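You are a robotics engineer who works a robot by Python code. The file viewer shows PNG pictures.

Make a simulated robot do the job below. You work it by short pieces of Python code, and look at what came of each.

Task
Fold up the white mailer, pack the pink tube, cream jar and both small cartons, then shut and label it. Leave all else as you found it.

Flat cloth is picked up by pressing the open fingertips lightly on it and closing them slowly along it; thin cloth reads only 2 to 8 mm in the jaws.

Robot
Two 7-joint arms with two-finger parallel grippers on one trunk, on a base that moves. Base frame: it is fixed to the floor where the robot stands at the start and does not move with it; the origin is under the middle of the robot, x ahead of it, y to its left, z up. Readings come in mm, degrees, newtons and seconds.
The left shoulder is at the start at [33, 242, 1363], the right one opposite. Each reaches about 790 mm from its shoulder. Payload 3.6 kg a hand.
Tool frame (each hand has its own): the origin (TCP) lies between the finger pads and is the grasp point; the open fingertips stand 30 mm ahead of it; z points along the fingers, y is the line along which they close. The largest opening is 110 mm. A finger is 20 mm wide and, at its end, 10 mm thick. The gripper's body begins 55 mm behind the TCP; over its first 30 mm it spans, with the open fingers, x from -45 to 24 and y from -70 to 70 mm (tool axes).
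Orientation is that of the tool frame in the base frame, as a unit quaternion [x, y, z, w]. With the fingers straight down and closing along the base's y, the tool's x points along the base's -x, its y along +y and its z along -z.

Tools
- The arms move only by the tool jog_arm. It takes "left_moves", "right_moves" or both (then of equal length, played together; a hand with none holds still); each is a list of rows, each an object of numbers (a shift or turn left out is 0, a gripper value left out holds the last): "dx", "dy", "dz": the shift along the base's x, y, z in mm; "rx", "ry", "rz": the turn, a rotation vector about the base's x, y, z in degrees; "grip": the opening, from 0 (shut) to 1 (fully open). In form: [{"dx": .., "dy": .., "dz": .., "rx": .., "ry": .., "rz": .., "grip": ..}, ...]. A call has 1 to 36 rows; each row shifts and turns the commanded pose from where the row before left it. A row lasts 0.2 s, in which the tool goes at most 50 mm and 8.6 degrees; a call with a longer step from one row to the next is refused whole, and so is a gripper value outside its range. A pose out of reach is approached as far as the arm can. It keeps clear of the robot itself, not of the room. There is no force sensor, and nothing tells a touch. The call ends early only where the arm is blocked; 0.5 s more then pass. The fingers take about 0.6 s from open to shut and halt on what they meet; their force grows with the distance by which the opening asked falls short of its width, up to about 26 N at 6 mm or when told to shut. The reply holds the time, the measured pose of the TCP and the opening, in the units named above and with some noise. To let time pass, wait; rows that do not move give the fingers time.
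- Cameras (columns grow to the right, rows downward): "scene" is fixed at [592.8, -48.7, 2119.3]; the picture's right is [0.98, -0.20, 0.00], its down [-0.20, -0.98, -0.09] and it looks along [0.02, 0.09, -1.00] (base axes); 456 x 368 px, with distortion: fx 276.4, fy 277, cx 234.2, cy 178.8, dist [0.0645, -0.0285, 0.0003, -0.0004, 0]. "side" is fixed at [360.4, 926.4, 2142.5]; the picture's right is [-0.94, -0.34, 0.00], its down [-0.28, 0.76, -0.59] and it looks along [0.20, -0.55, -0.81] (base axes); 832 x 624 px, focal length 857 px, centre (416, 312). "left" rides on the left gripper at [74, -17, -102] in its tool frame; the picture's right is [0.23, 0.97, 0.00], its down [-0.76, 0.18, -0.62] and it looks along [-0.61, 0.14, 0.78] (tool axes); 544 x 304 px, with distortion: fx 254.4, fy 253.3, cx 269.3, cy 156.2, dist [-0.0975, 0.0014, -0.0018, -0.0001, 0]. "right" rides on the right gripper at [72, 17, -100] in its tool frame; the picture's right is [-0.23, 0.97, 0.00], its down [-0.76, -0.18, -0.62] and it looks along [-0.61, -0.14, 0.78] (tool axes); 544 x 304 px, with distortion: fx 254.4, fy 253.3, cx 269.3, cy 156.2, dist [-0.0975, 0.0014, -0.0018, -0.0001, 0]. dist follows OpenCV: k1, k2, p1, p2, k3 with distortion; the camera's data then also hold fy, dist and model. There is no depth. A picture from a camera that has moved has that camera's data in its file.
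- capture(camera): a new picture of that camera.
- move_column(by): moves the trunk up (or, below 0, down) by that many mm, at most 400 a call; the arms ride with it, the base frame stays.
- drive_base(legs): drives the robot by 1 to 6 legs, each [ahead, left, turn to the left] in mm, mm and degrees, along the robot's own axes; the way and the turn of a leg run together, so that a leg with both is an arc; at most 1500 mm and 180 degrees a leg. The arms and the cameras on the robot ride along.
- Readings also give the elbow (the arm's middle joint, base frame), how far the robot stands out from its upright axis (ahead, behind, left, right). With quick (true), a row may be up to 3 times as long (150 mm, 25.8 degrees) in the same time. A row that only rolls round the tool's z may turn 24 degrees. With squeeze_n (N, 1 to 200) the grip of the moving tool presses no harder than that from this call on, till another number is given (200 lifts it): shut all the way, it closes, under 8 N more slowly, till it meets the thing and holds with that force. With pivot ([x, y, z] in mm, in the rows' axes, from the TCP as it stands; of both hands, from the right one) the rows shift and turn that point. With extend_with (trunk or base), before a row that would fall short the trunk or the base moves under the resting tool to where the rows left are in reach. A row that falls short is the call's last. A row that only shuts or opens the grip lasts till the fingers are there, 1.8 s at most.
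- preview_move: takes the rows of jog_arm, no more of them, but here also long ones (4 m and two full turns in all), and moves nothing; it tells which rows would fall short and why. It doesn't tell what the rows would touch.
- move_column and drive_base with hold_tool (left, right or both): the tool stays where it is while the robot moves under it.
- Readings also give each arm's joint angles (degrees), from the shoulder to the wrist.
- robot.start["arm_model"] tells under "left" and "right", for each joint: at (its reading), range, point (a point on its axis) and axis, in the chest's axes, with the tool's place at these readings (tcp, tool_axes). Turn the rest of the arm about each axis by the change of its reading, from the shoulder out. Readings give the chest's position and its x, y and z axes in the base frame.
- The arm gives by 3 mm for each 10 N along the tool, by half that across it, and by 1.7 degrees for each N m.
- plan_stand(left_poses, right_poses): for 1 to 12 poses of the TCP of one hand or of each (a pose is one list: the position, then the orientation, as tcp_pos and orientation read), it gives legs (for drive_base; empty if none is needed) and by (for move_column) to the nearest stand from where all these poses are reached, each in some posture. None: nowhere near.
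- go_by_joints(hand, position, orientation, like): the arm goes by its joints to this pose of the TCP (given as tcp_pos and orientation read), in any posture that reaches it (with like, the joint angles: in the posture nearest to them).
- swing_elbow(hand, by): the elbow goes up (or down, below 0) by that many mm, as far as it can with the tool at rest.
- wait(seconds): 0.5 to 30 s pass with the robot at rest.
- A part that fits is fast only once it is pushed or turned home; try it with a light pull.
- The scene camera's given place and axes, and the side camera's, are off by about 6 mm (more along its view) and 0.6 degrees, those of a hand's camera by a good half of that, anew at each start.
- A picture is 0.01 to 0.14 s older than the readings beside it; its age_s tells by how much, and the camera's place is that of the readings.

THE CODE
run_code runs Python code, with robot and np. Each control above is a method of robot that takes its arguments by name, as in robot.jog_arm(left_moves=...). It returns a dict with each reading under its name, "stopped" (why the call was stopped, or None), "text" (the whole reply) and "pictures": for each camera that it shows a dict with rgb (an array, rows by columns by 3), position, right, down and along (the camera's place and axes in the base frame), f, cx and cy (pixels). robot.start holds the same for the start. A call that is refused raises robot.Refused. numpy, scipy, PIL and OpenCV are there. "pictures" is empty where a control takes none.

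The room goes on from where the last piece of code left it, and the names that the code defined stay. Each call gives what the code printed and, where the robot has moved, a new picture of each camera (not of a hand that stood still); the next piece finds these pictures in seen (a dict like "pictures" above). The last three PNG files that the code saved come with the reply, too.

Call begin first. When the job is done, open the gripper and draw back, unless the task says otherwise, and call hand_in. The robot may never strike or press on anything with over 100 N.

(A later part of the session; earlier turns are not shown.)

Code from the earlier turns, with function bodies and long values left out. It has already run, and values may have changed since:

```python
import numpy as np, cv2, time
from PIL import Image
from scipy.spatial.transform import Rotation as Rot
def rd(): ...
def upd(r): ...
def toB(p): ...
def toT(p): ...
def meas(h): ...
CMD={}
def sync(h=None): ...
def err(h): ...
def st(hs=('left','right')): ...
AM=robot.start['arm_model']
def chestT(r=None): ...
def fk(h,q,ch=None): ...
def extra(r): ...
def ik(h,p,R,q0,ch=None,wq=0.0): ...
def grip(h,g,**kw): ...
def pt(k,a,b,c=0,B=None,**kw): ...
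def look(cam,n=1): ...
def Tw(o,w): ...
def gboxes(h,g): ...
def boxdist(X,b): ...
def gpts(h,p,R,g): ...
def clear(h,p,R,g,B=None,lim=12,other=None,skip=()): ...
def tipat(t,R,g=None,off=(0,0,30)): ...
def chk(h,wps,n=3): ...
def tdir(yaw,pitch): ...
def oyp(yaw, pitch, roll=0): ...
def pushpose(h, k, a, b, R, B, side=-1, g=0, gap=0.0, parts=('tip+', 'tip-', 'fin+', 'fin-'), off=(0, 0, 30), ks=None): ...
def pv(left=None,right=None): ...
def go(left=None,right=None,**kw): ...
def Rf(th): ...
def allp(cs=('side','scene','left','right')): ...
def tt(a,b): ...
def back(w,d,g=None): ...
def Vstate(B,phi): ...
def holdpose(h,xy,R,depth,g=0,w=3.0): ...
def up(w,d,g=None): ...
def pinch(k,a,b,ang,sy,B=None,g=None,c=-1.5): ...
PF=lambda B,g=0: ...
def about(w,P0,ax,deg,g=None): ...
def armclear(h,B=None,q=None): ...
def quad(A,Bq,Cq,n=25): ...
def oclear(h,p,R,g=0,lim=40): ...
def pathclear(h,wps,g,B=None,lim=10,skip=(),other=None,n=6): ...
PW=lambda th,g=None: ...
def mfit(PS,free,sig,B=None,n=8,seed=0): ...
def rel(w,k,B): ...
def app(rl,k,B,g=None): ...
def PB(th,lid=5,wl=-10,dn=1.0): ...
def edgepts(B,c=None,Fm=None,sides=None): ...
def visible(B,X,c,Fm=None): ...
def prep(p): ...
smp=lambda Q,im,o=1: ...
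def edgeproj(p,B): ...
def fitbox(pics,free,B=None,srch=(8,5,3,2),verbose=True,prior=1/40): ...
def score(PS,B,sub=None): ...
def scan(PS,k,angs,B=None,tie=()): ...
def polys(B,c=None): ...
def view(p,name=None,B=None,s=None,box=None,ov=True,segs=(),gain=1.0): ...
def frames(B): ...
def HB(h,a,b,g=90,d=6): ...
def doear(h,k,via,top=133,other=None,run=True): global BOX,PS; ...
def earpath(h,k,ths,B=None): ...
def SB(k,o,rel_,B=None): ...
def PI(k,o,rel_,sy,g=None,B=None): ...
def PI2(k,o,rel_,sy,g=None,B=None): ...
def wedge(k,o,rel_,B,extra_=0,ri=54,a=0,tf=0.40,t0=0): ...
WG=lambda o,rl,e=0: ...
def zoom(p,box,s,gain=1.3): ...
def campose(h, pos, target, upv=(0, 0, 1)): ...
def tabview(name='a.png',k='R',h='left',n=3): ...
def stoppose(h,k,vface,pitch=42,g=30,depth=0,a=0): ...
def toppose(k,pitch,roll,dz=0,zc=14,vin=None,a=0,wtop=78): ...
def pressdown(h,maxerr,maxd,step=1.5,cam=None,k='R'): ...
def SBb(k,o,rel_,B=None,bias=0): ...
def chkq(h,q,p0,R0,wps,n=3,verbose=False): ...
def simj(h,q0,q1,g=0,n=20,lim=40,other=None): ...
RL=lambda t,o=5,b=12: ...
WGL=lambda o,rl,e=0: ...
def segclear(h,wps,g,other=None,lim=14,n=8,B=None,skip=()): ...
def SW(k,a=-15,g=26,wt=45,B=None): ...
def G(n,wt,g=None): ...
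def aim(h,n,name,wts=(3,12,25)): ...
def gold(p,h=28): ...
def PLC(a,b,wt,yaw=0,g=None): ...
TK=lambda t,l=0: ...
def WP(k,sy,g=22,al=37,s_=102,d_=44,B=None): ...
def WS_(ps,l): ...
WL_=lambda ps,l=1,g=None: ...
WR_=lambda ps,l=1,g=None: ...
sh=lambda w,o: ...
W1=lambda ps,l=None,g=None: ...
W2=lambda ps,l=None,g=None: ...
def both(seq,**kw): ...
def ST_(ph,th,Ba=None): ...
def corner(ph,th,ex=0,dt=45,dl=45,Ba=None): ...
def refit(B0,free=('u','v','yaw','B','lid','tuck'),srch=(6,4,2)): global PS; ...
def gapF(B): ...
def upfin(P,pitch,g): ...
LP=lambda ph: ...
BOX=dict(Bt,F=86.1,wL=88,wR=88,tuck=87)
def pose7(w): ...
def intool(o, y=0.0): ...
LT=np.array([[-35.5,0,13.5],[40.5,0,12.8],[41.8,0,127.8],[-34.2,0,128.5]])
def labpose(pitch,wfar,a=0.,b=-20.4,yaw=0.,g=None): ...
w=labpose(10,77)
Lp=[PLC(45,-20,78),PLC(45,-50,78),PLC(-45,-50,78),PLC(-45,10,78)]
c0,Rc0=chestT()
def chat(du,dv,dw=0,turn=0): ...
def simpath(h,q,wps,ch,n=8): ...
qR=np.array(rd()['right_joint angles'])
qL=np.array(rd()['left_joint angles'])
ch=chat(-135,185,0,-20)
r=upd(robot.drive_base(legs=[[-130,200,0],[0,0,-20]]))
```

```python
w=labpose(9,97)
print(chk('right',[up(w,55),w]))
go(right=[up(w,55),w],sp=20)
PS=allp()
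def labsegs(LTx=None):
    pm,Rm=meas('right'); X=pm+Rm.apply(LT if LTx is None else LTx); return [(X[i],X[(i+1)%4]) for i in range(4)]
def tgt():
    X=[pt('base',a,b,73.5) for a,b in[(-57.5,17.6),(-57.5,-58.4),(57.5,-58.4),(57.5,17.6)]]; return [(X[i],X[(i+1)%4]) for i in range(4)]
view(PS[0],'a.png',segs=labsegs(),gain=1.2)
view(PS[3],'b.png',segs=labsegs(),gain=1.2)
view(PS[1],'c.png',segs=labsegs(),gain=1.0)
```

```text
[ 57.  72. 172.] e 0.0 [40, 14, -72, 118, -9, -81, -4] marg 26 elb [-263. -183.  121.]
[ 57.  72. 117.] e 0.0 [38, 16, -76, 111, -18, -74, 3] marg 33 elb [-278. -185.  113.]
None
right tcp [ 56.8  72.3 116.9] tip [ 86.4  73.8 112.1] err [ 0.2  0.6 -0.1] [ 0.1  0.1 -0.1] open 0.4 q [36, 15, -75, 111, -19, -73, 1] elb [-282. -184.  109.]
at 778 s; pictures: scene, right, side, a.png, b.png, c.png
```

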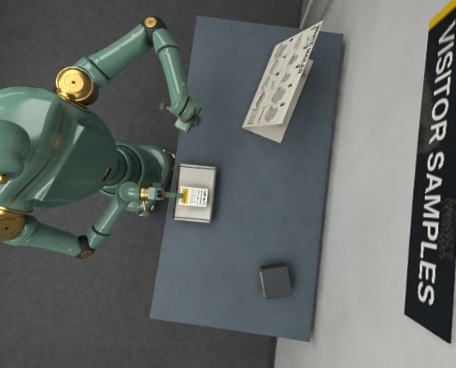

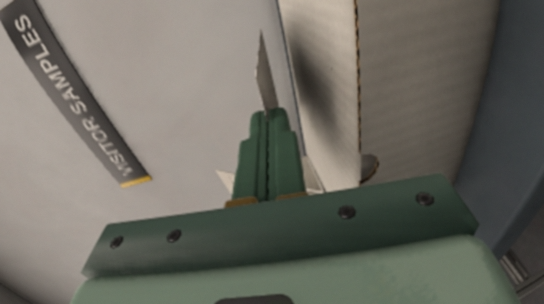

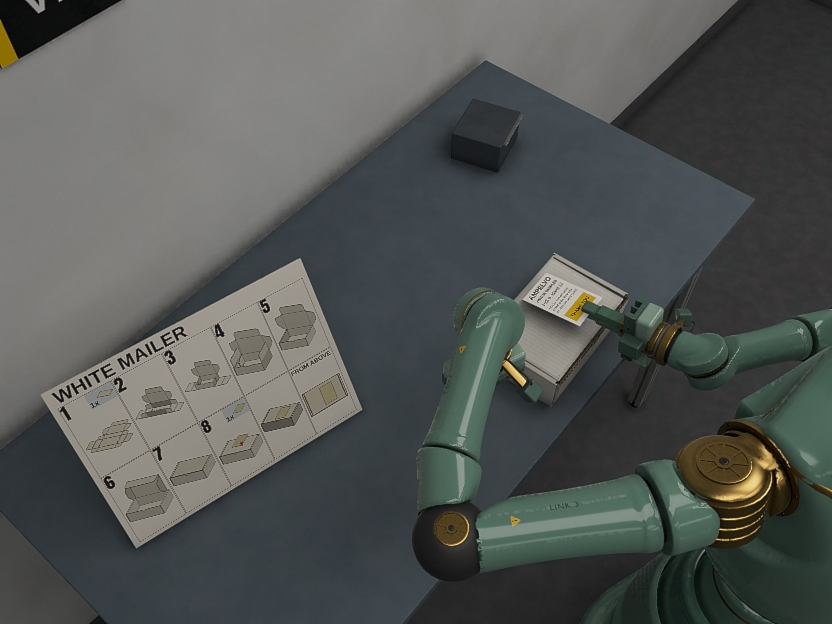

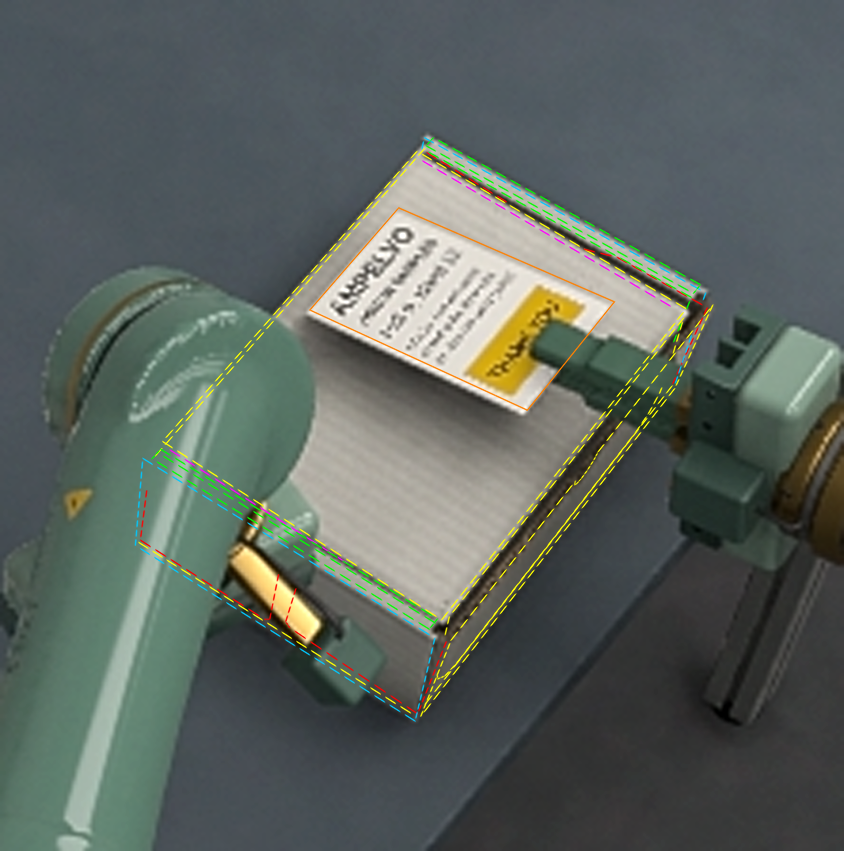

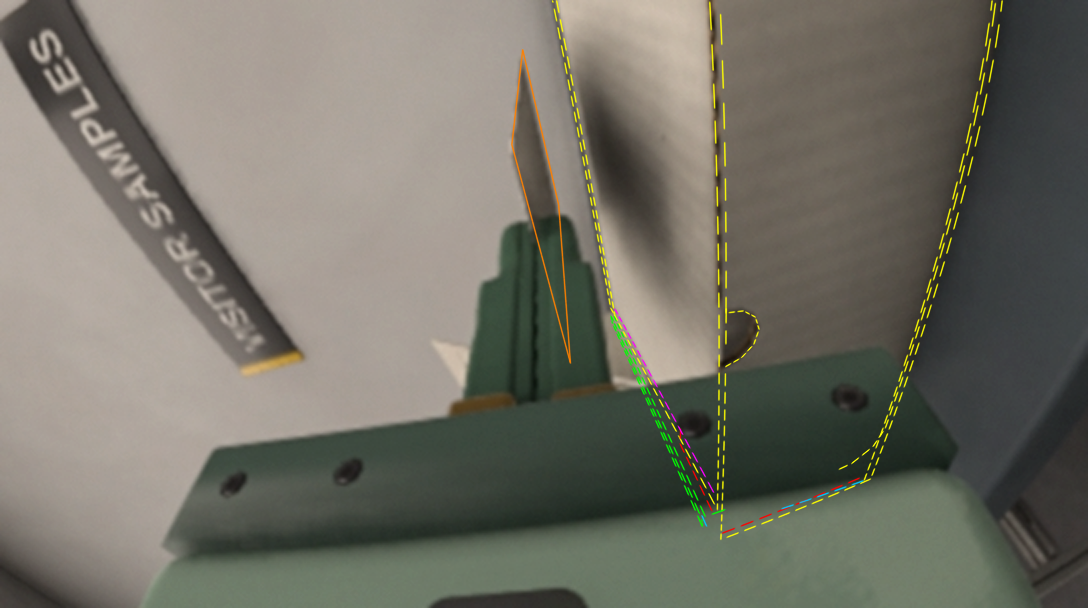

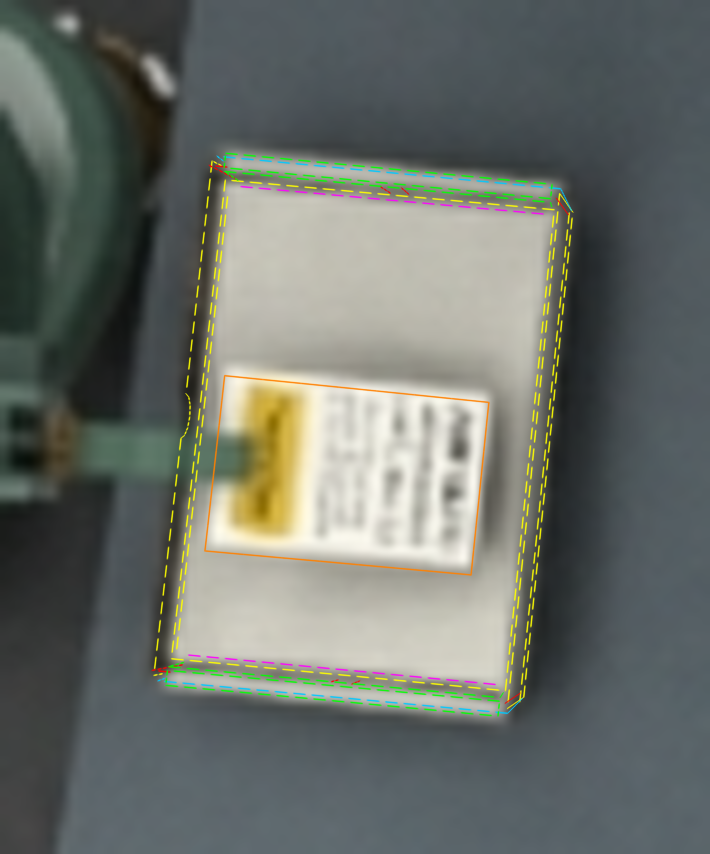

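```python
for yw in(-45,-60,-75):
    print(yw); chk('left',[PLC(30,150,175,yw),PLC(35,50,150,yw),PLC(40,-20,80,yw)])
go(left=[PLC(30,150,180,-60),PLC(25,45,165,-60)],sp=25)
PS=allp()
view(PS[2],'a.png',segs=labsegs(),gain=1.1)
view(PS[2],'b.png',ov=False,gain=1.1)
```

```text
-45
[149. 244. 205.] e 0.0 [85, 47, -70, 101, 130, -128, 75] marg 34 elb [ 32. 502. 336.]
[158. 144. 180.] e 0.0 [84, 29, -72, 87, 123, -126, 76] marg 38 elb [ 53. 409. 321.]
[166.  74. 110.] e 0.0 [77, 15, -70, 70, 107, -119, 67] marg 38 elb [ 41. 335. 280.]
-60
[149. 244. 205.] e 0.0 [83, 47, -68, 101, 131, -130, 61] marg 33 elb [ 32. 501. 331.]
[158. 144. 180.] e 0.0 [83, 29, -70, 87, 123, -128, 62] marg 36 elb [ 52. 408. 315.]
[166.  74. 110.] e 0.0 [76, 15, -68, 70, 107, -121, 53] marg 38 elb [ 39. 333. 274.]
-75
[149. 244. 205.] e 0.0 [82, 46, -66, 101, 131, -132, 47] marg 32 elb [ 31. 499. 326.]
[158. 144. 180.] e 0.0 [81, 29, -68, 87, 123, -130, 48] marg 34 elb [ 51. 406. 309.]
[166.  74. 110.] e 0.0 [74, 14, -66, 70, 106, -123, 38] marg 37 elb [ 37. 331. 268.]
left tcp [147.2 137.7 194.2] tip [147.1 137.7 164.2] err [-1.  -0.8 -0.8] [-0.1  0.1  0.1] open 0.1 q [86, 29, -72, 89, 126, -128, 65] elb [ 52. 408. 330.]
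at 781 s; pictures: scene, left, side, a.png, b.png
```

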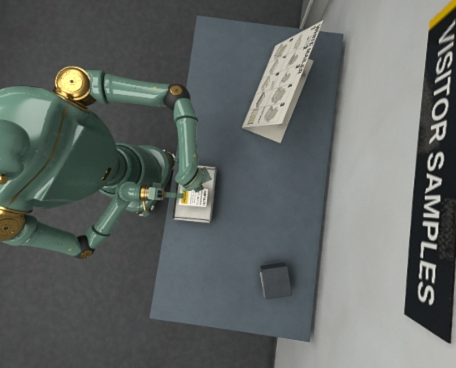

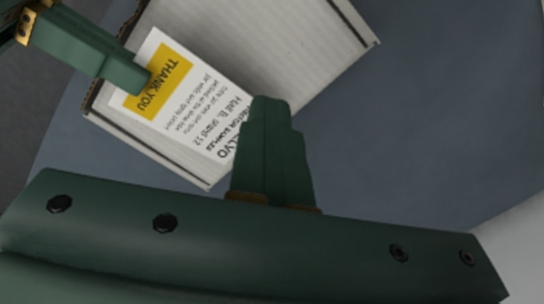

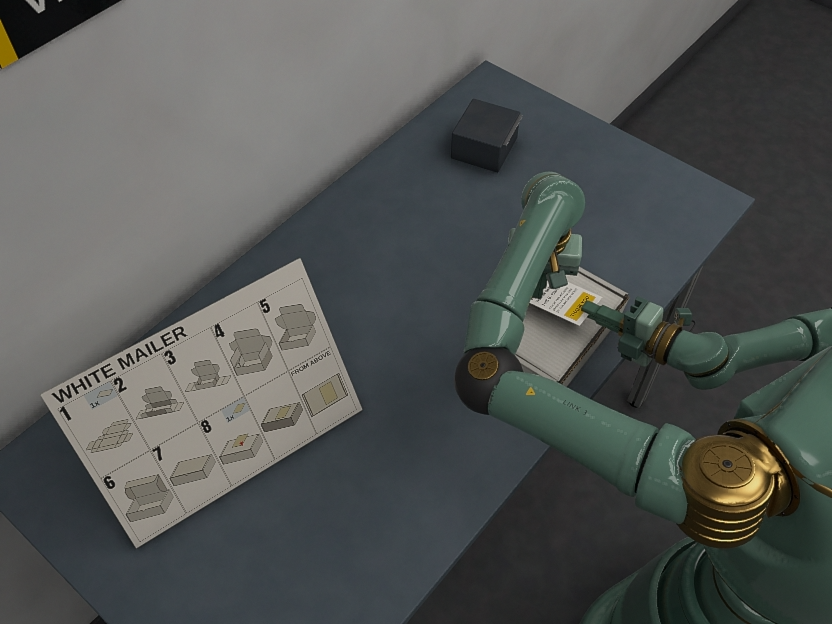

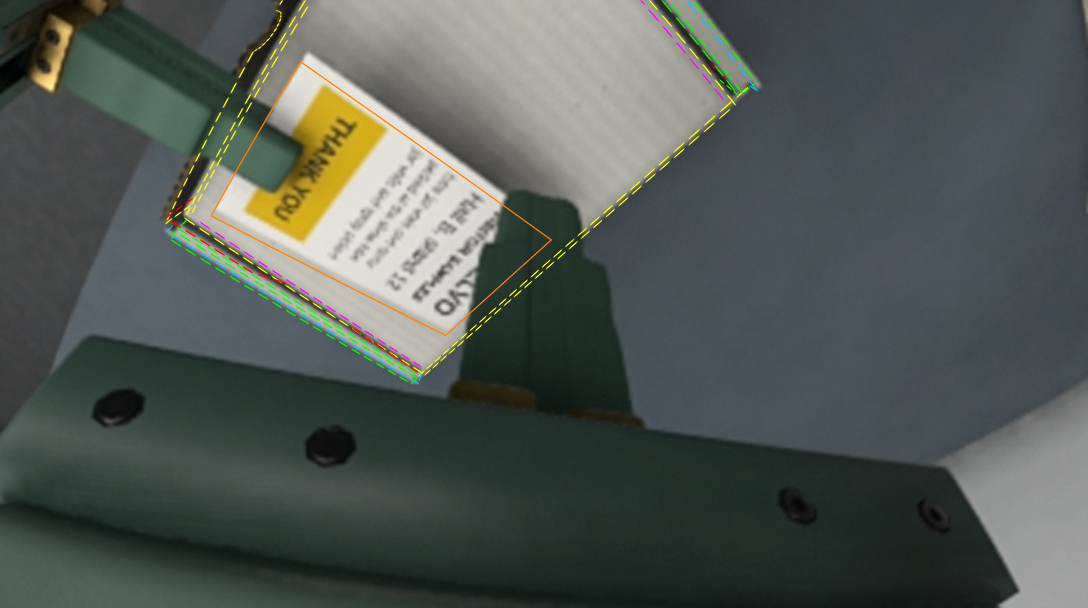

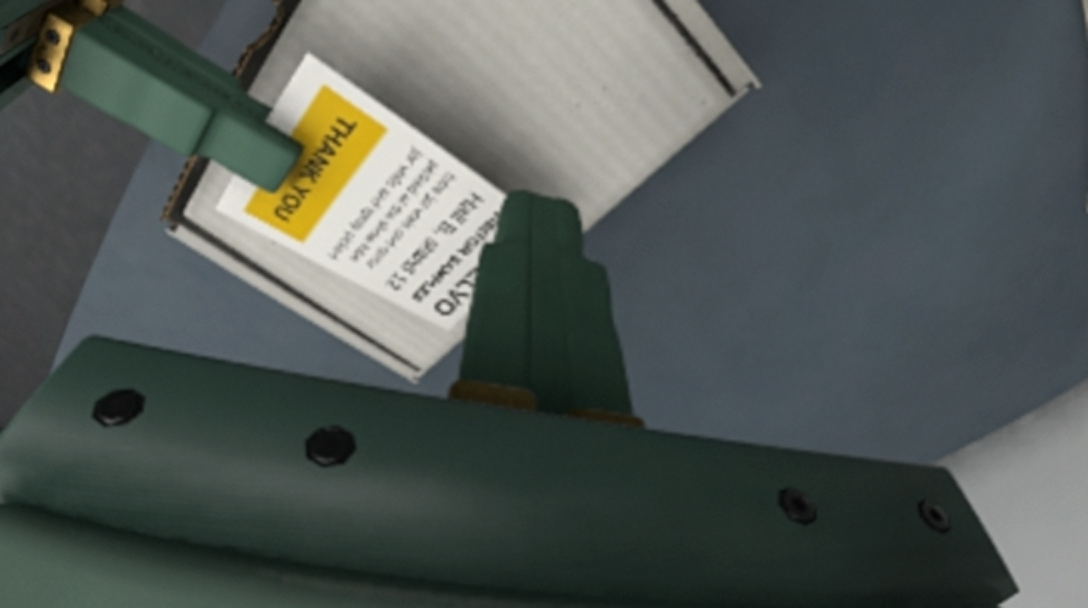

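```python
pm,Rm=meas('right')
for nm,xy in dict(NL=(307,53),NR=(216,208),FR=(449,329),Ledge=(503,189),Fedge=(468,314)).items(): print(nm,intool(('b',*xy)).round(1))
def inbox(X): R_,t_=frames(BOX)['base']; return R_.T@(np.array(X)-t_)
for nm,xy in dict(lidFR=(183,213),lidBR=(419,372),lidBL=(733,98),cBL=(760,86),cBR=(416,382),cFR=(166,229)).items(): print(nm,inbox(Tw(('b',*xy),76.5)).round(1))
```

```text
NL [-39.3   0.   13.9]
NR [35.8  0.  13.2]
FR [ 37.1   0.  126.8]
Ledge [-40.2   0.   96.2]
Fedge [ 23.2   0.  127.9]
lidFR [ -74.5 -100.8   73.5]
lidBR [  72.7 -109.1   73.5]
lidBL [ 73.5 109.   73.5]
cBL [ 77.3 119.8  73.5]
cBR [  76.3 -117.5   73.5]
cFR [ -78.3 -116.1   73.5]
at 781 s; pictures: none, as the robot has not moved
```

```python
LT=np.array([[-39.4,0,13.7],[36.3,0,13.3],[36.4,0,127.3],[-39.3,0,127.7]])
def labpose(pitch,wfar,a=-0.6,b=-20.0,yaw=0.,g=None):
    R=oyp(BOX['yaw']+yaw,pitch,-90)
    far=(LT[2]+LT[3])/2; P=pt('base',a+57.0,b); P[2]=wfar
    return (P-R.apply(far),R,g)
go(left=[PLC(0,55,160,-60)],sp=15)
go(right=[labpose(9,80)],sp=5)
PS=allp()
view(PS[2],'a.png',segs=labsegs()+tgt(),gain=1.1,ov=False)
view(PS[3],'b.png',ov=False,box=(200,0,400,200),gain=1.2)
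pm,Rm=meas('right'); print([inbox(x).round(1) for x in pm+Rm.apply(LT)])
```

```text
left tcp [122.8 146.2 188.7] tip [122.9 146.2 158.7] err [ 0.1 -1.3 -1.3] [-0.  -0.1  0.1] open 0.1 q [85, 32, -73, 97, 126, -126, 69] elb [ 50. 423. 326.]
right tcp [ 57.5  68.4 101.1] tip [87.1 69.6 96.3] err [1.  0.2 1.2] [ 0.1  0.3 -0.1] open 0.4 q [35, 16, -76, 109, -22, -71, 3] elb [-289. -184.  107.]
[array([-55. ,  18.1,  96. ]), array([-55.5, -57.6,  95.9]), array([ 57. , -57.7,  77.5]), array([57.5, 18. , 77.7])]
at 783 s; pictures: scene, right, left, side, a.png, b.png
```

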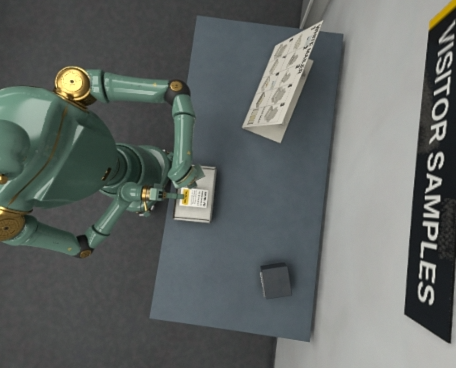

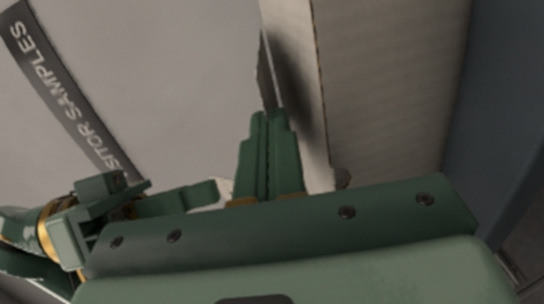

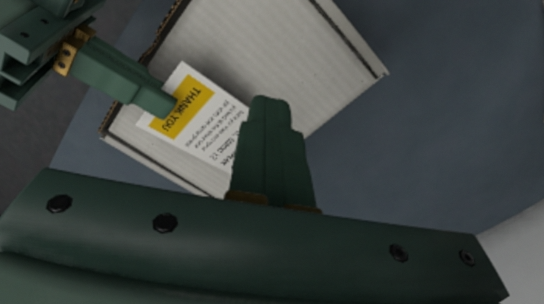

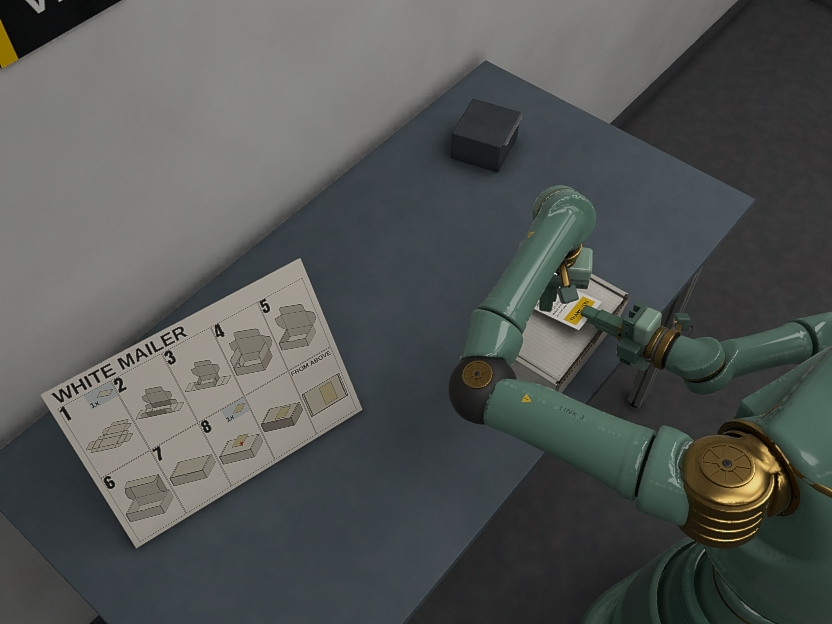

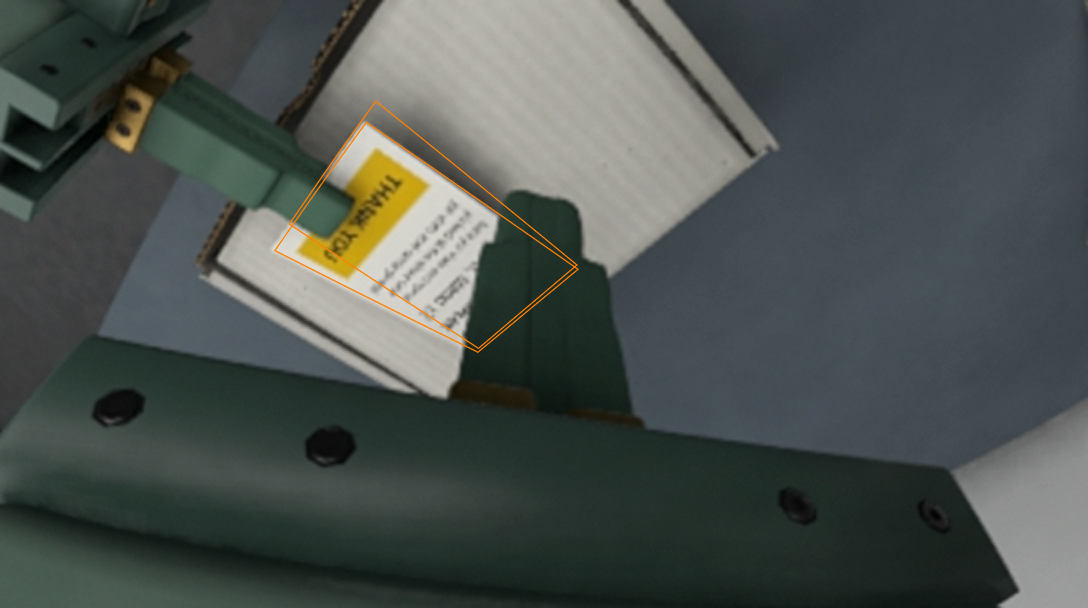

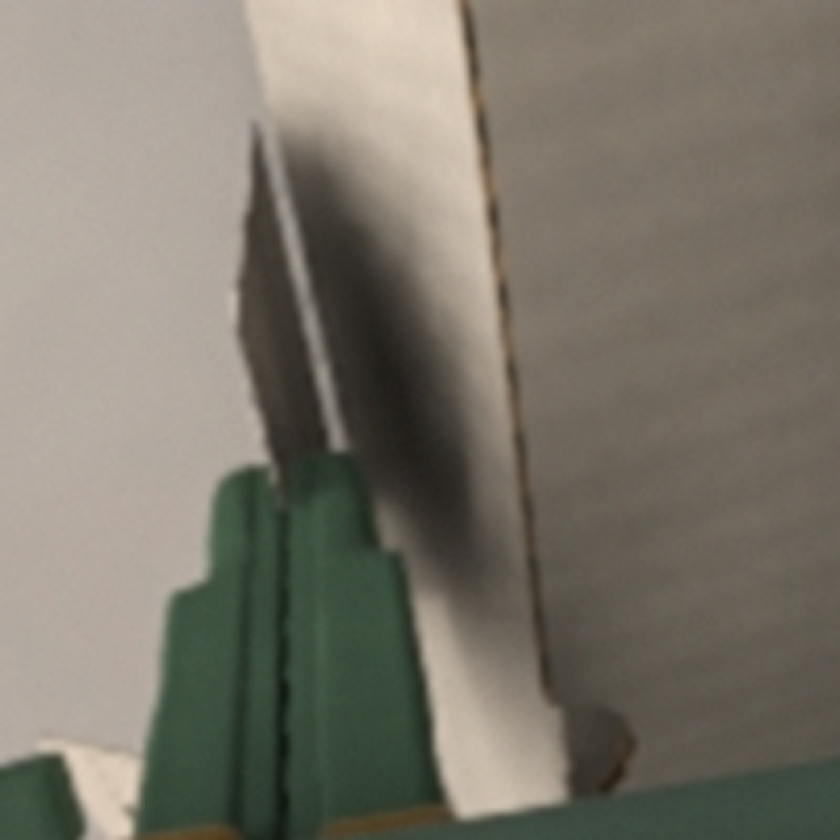

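```python
go(right=[labpose(8.3,77.5)],sp=2)
p1=look('right'); pm,Rm=meas('right'); print([inbox(x).round(1) for x in pm+Rm.apply(LT)])
go(right=[labpose(8.3,75.0)],sp=2)
PS=allp()
i1=view(p1,None,ov=False,box=(220,0,340,160),s=4.5,gain=1.3); i2=view(PS[3],None,ov=False,box=(220,0,340,160),s=4.5,gain=1.3)
Image.fromarray(np.hstack([i1,i2])).save('b.png')
view(PS[2],'a.png',segs=labsegs(),gain=1.1,ov=True)
pm,Rm=meas('right'); print([inbox(x).round(1) for x in pm+Rm.apply(LT)])
```

```text
right tcp [56.5 68.  97. ] tip [86.1 69.2 92.7] err [ 0.2 -0.1  1.1] [-0.2  0.  -0.1] open 0.4 q [35, 16, -76, 108, -24, -70, 5] elb [-291. -180.  108.]
[array([-56. ,  17.8,  91.9]), array([-56.5, -57.9,  92.2]), array([ 56.3, -58.2,  75.7]), array([56.8, 17.5, 75.4])]
right tcp [55.6 68.4 94.3] tip [85.3 69.7 90. ] err [-0.7  0.3  0.9] [-0.2 -0.1 -0. ] open 0.4 q [35, 16, -76, 107, -25, -70, 5] elb [-289. -184.  104.]
[array([-56.9,  18.3,  89.2]), array([-57.3, -57.4,  89.5]), array([ 55.5, -57.6,  73.3]), array([55.9, 18.1, 73.1])]
at 785 s; pictures: scene, right, side, b.png, a.png
```

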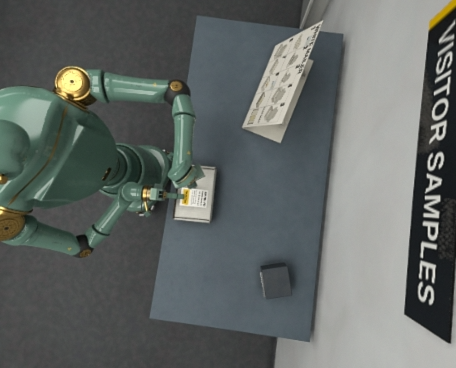

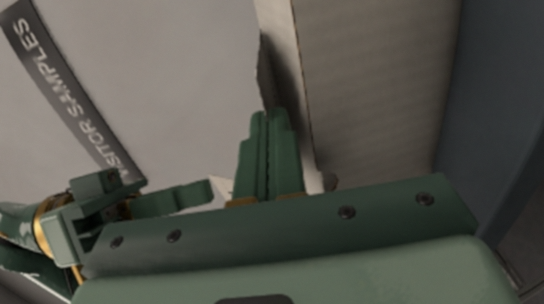

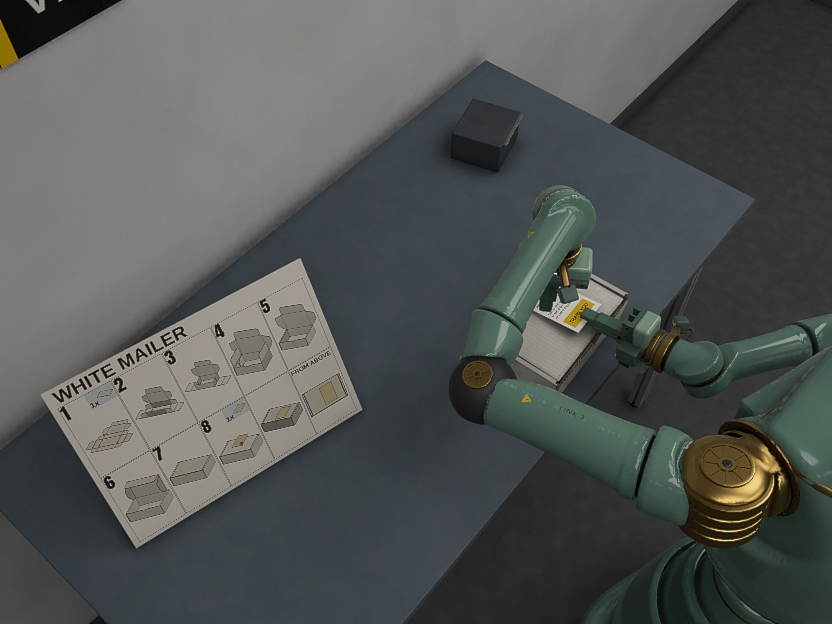

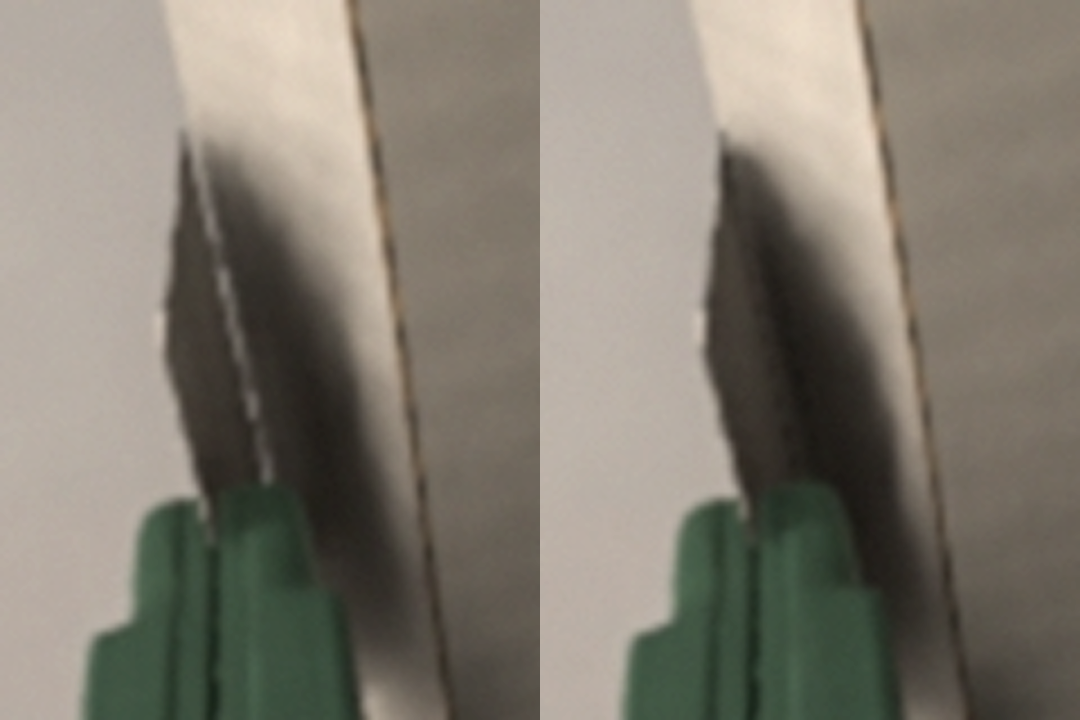

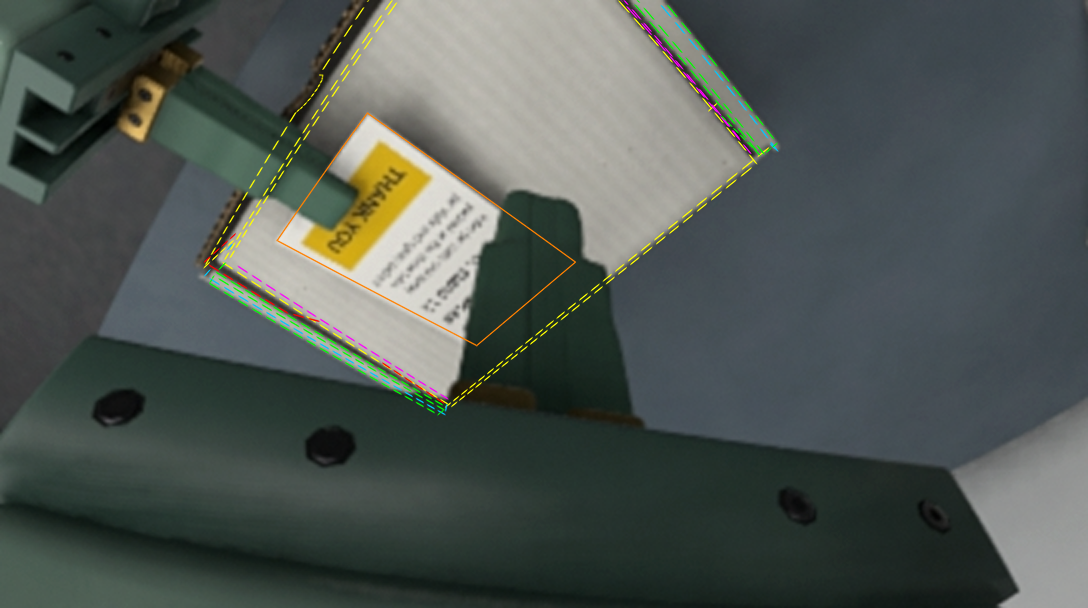

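```python
go(right=[labpose(8.0,73.8)],sp=2)
go(left=[PLC(42,-19,125,-75),PLC(42,-19,86,-75)],sp=15)
def edge(name='b.png',prev=None):
    p=look('right'); im=view(p,None,ov=False,box=(200,0,350,170),s=4,gain=1.3); return im
ims=[edge()]
p0,R0=CMD['left']
for d in(3,5.5,7.5):
    go(left=[(p0-[0,0,d],R0)],sp=2,quiet=True); pm,Rm=meas('left'); print(d,inbox(pm+Rm.apply([0,0,30])).round(1),err('left')[0].round(1),err('right')[0].round(1))
ims.append(edge()); Image.fromarray(np.hstack(ims)).save('b.png')
view(look('left'),'a.png',segs=labsegs(),gain=1.1,ov=False)
```

```text
right tcp [57.1 68.2 92.5] tip [86.8 69.5 88.3] err [0.9 0.1 1. ] [-0.2  0.1 -0.1] open 0.4 q [35, 16, -76, 107, -25, -70, 5] elb [-289. -184.  104.]
left tcp [166.5  74.6 115. ] tip [166.3  74.7  85. ] err [-1.4 -0.7 -1. ] [0.2 0.3 0.1] open 0.1 q [76, 14, -67, 70, 107, -122, 38] elb [ 38. 331. 274.]
3 [ 40.3 -19.3  78.3] [-1.5 -0.4 -1.7] [1.  0.1 0.8]
5.5 [ 41.8 -18.8  77.3] [-0.1  0.1 -0.2] [1.  0.1 0.8]
7.5 [ 41.6 -20.9  75.4] [-0.1 -2.  -0.1] [0.9 0.  0.7]
at 790 s; pictures: scene, left, side, b.png, a.png
```

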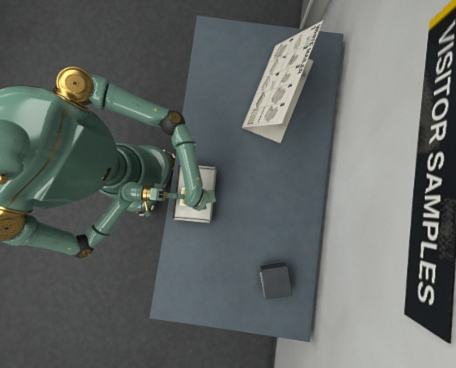

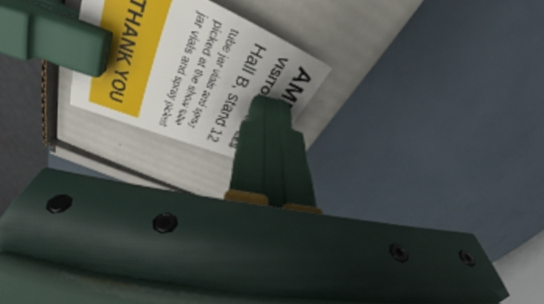

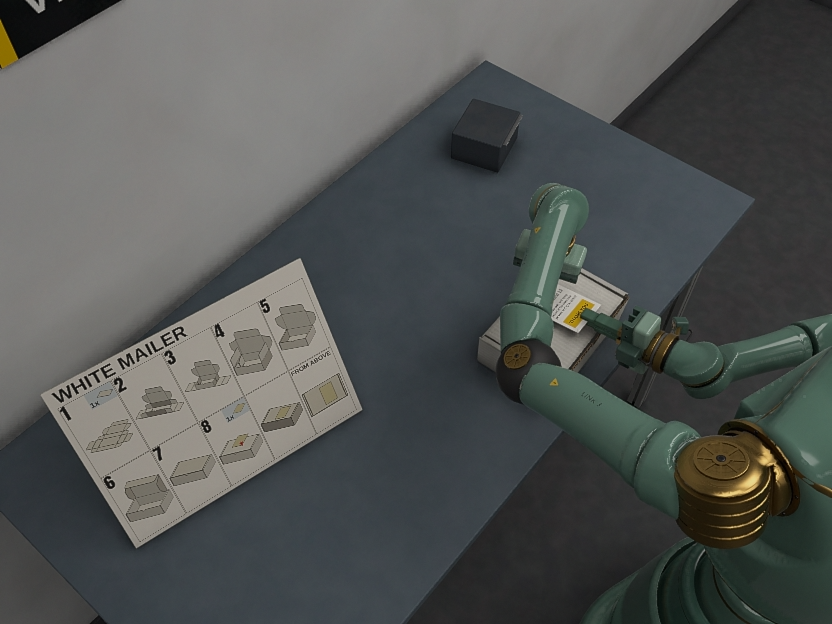

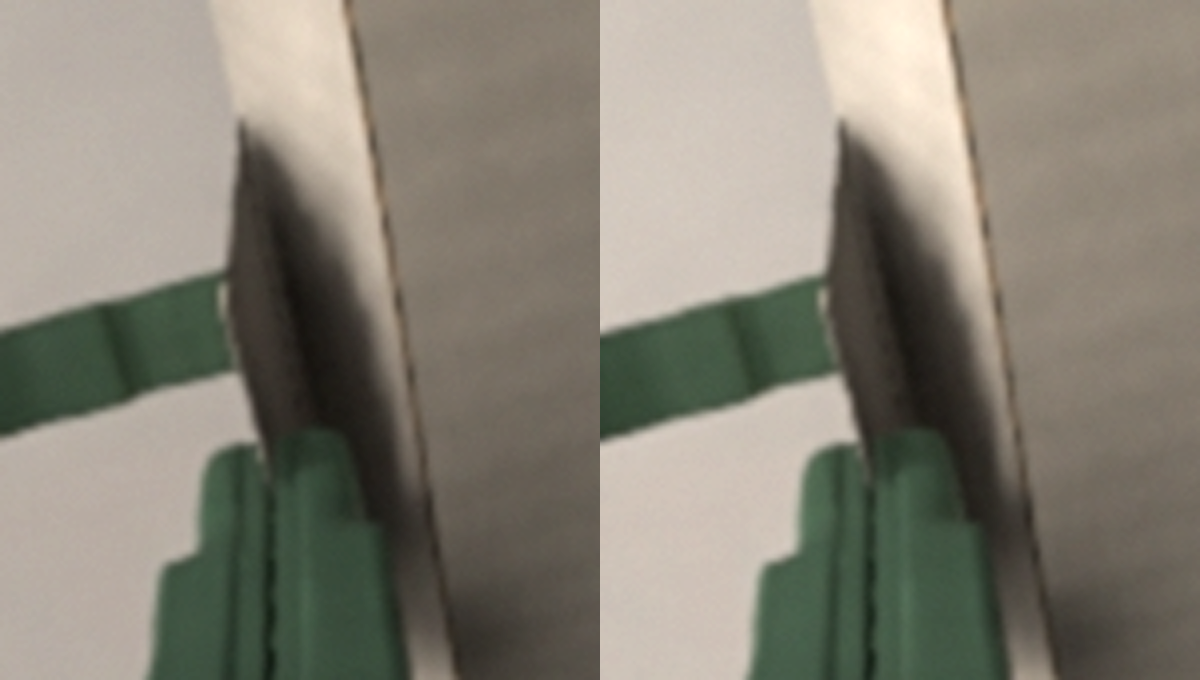

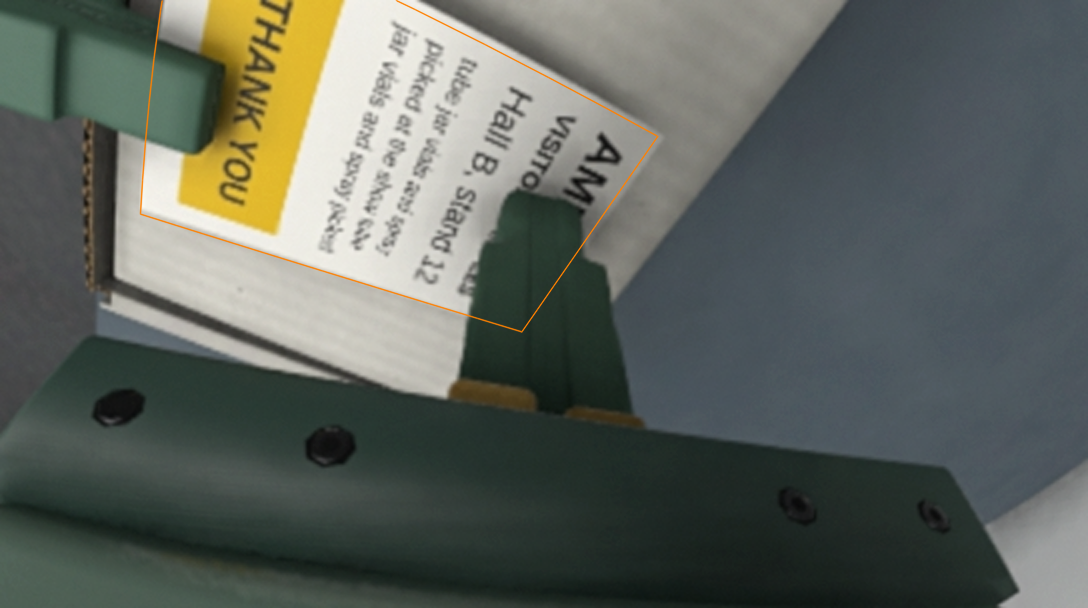

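```python
p0,R0=CMD['left']
for d in(1.3,2.6):
    go(left=[(p0-[0,0,d],R0)],sp=2,quiet=True); pm,Rm=meas('left'); print(d,inbox(pm+Rm.apply([0,0,30])).round(1),err('left')[0].round(1),err('right')[0].round(1))
ims=[edge()]
print(grip('right',5))
robot.wait(seconds=0.5); st()
ims.append(edge()); Image.fromarray(np.hstack(ims)).save('b.png')
view(look('left'),'a.png',segs=labsegs(),gain=1.1,ov=False)
```

```text
1.3 [ 41.6 -20.9  75.1] [-0.1 -2.   0.9] [1.  0.1 0.6]
2.6 [ 41.6 -20.9  75. ] [-0.1 -2.   2.1] [1.  0.1 0.6]
4.3
left tcp [166.3  75.  108.7] tip [166.1  75.1  78.7] err [-1.6 -0.3  2.8] [0.3 0.4 0.1] open 0.1 q [75, 14, -67, 69, 106, -122, 37] elb [ 36. 327. 277.]
right tcp [56.2 69.3 91.4] tip [85.9 70.6 87.2] err [-0.   1.2 -0.1] [-0.1  0.1  0. ] open 4.3 q [35, 16, -76, 107, -25, -70, 6] elb [-289. -183.  105.]
at 792 s; pictures: scene, right, side, b.png, a.png
```

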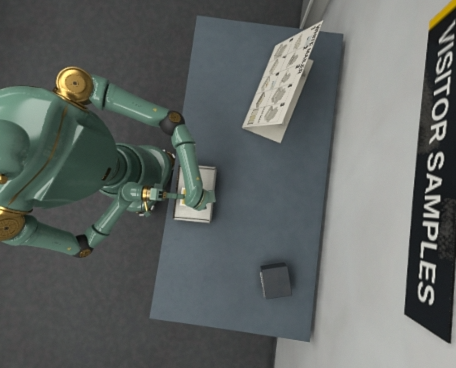

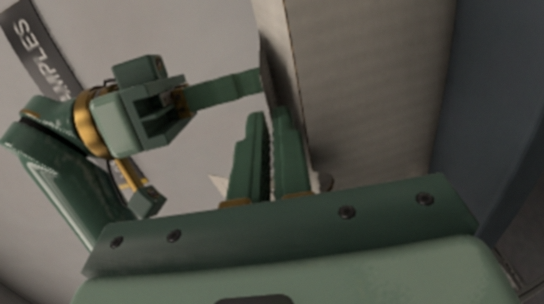

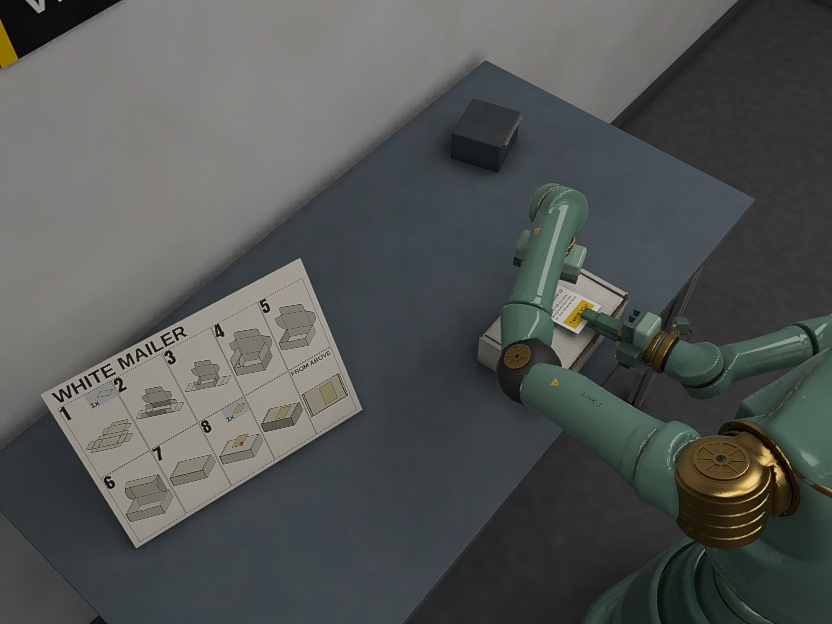

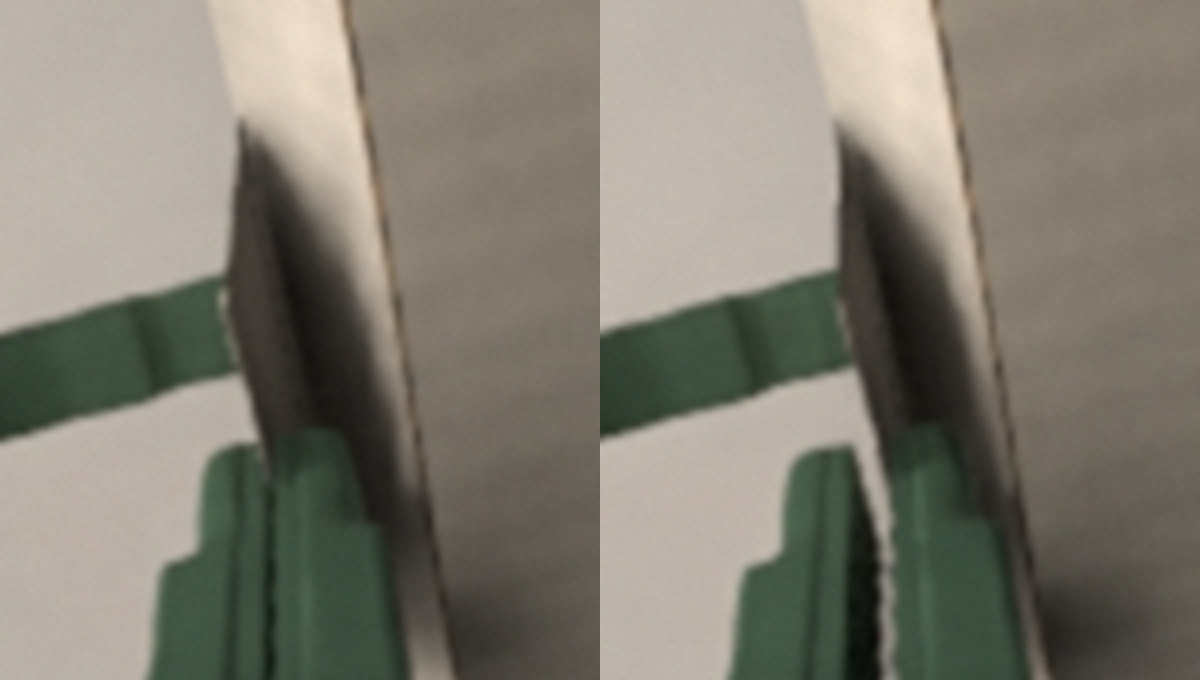

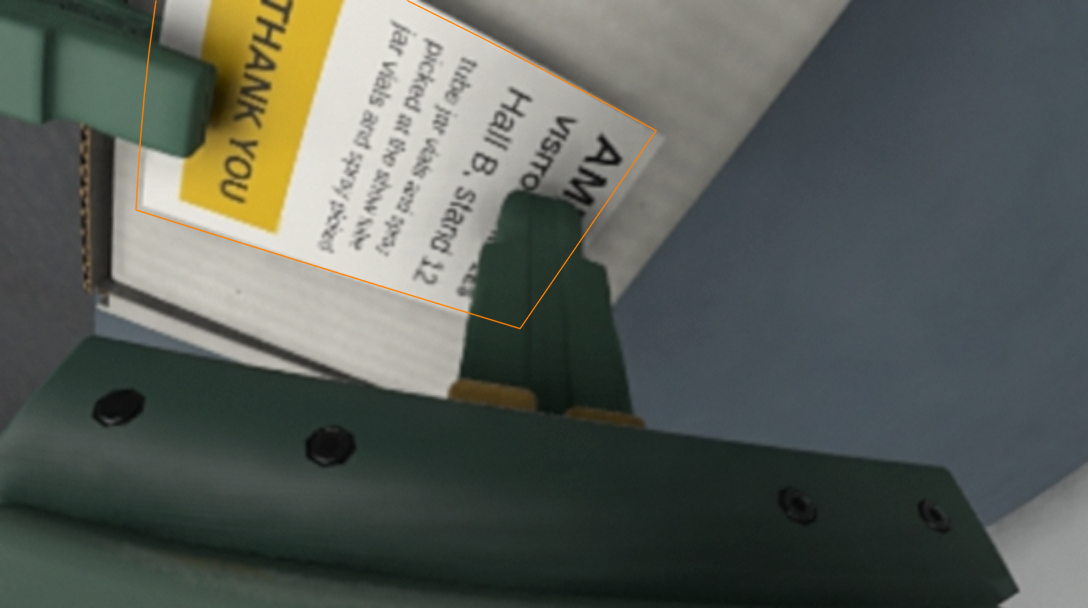

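```python
p0,R0=CMD['right']; z=R0.apply([0,0,1])
go(right=[(p0+[0,0,1.5],R0),(p0+[0,0,1.5]-z*8,R0)],sp=2)
ims=[edge()]; l1=look('left')
go(right=[(p0+[0,0,1.0]-z*24,R0)],sp=2)
st()
ims.append(edge()); Image.fromarray(np.hstack(ims)).save('b.png')
view(l1,'c.png',gain=1.1,ov=False,segs=tgt())
view(look('left'),'a.png',gain=1.1,ov=True,segs=tgt())
```

```text
right tcp [48.7 67.8 96.2] tip [78.4 69.1 92. ] err [0.4 0.  2. ] [-0.1  0.1  0. ] open 4.3 q [34, 16, -76, 109, -25, -71, 5] elb [-296. -184.  109.]
right tcp [32.8 67.7 95.4] tip [62.4 68.9 91.1] err [ 0.3  0.6 -0.5] [-0.1  0.2 -0.1] open 4.3 q [32, 18, -76, 112, -26, -72, 4] elb [-306. -187.  101.]
left tcp [167.   75.1 107. ] tip [166.9  75.2  77. ] err [-0.9 -0.2  1.1] [0.2 0.3 0.3] open 0.1 q [75, 14, -67, 69, 106, -121, 37] elb [ 36. 331. 271.]
right tcp [32.8 67.7 95.4] tip [62.4 68.9 91.1] err [ 0.3  0.6 -0.5] [-0.1  0.2 -0.1] open 4.3 q [32, 18, -76, 112, -26, -72, 4] elb [-306. -187.  101.]
at 795 s; pictures: scene, right, side, b.png, c.png, a.png
```

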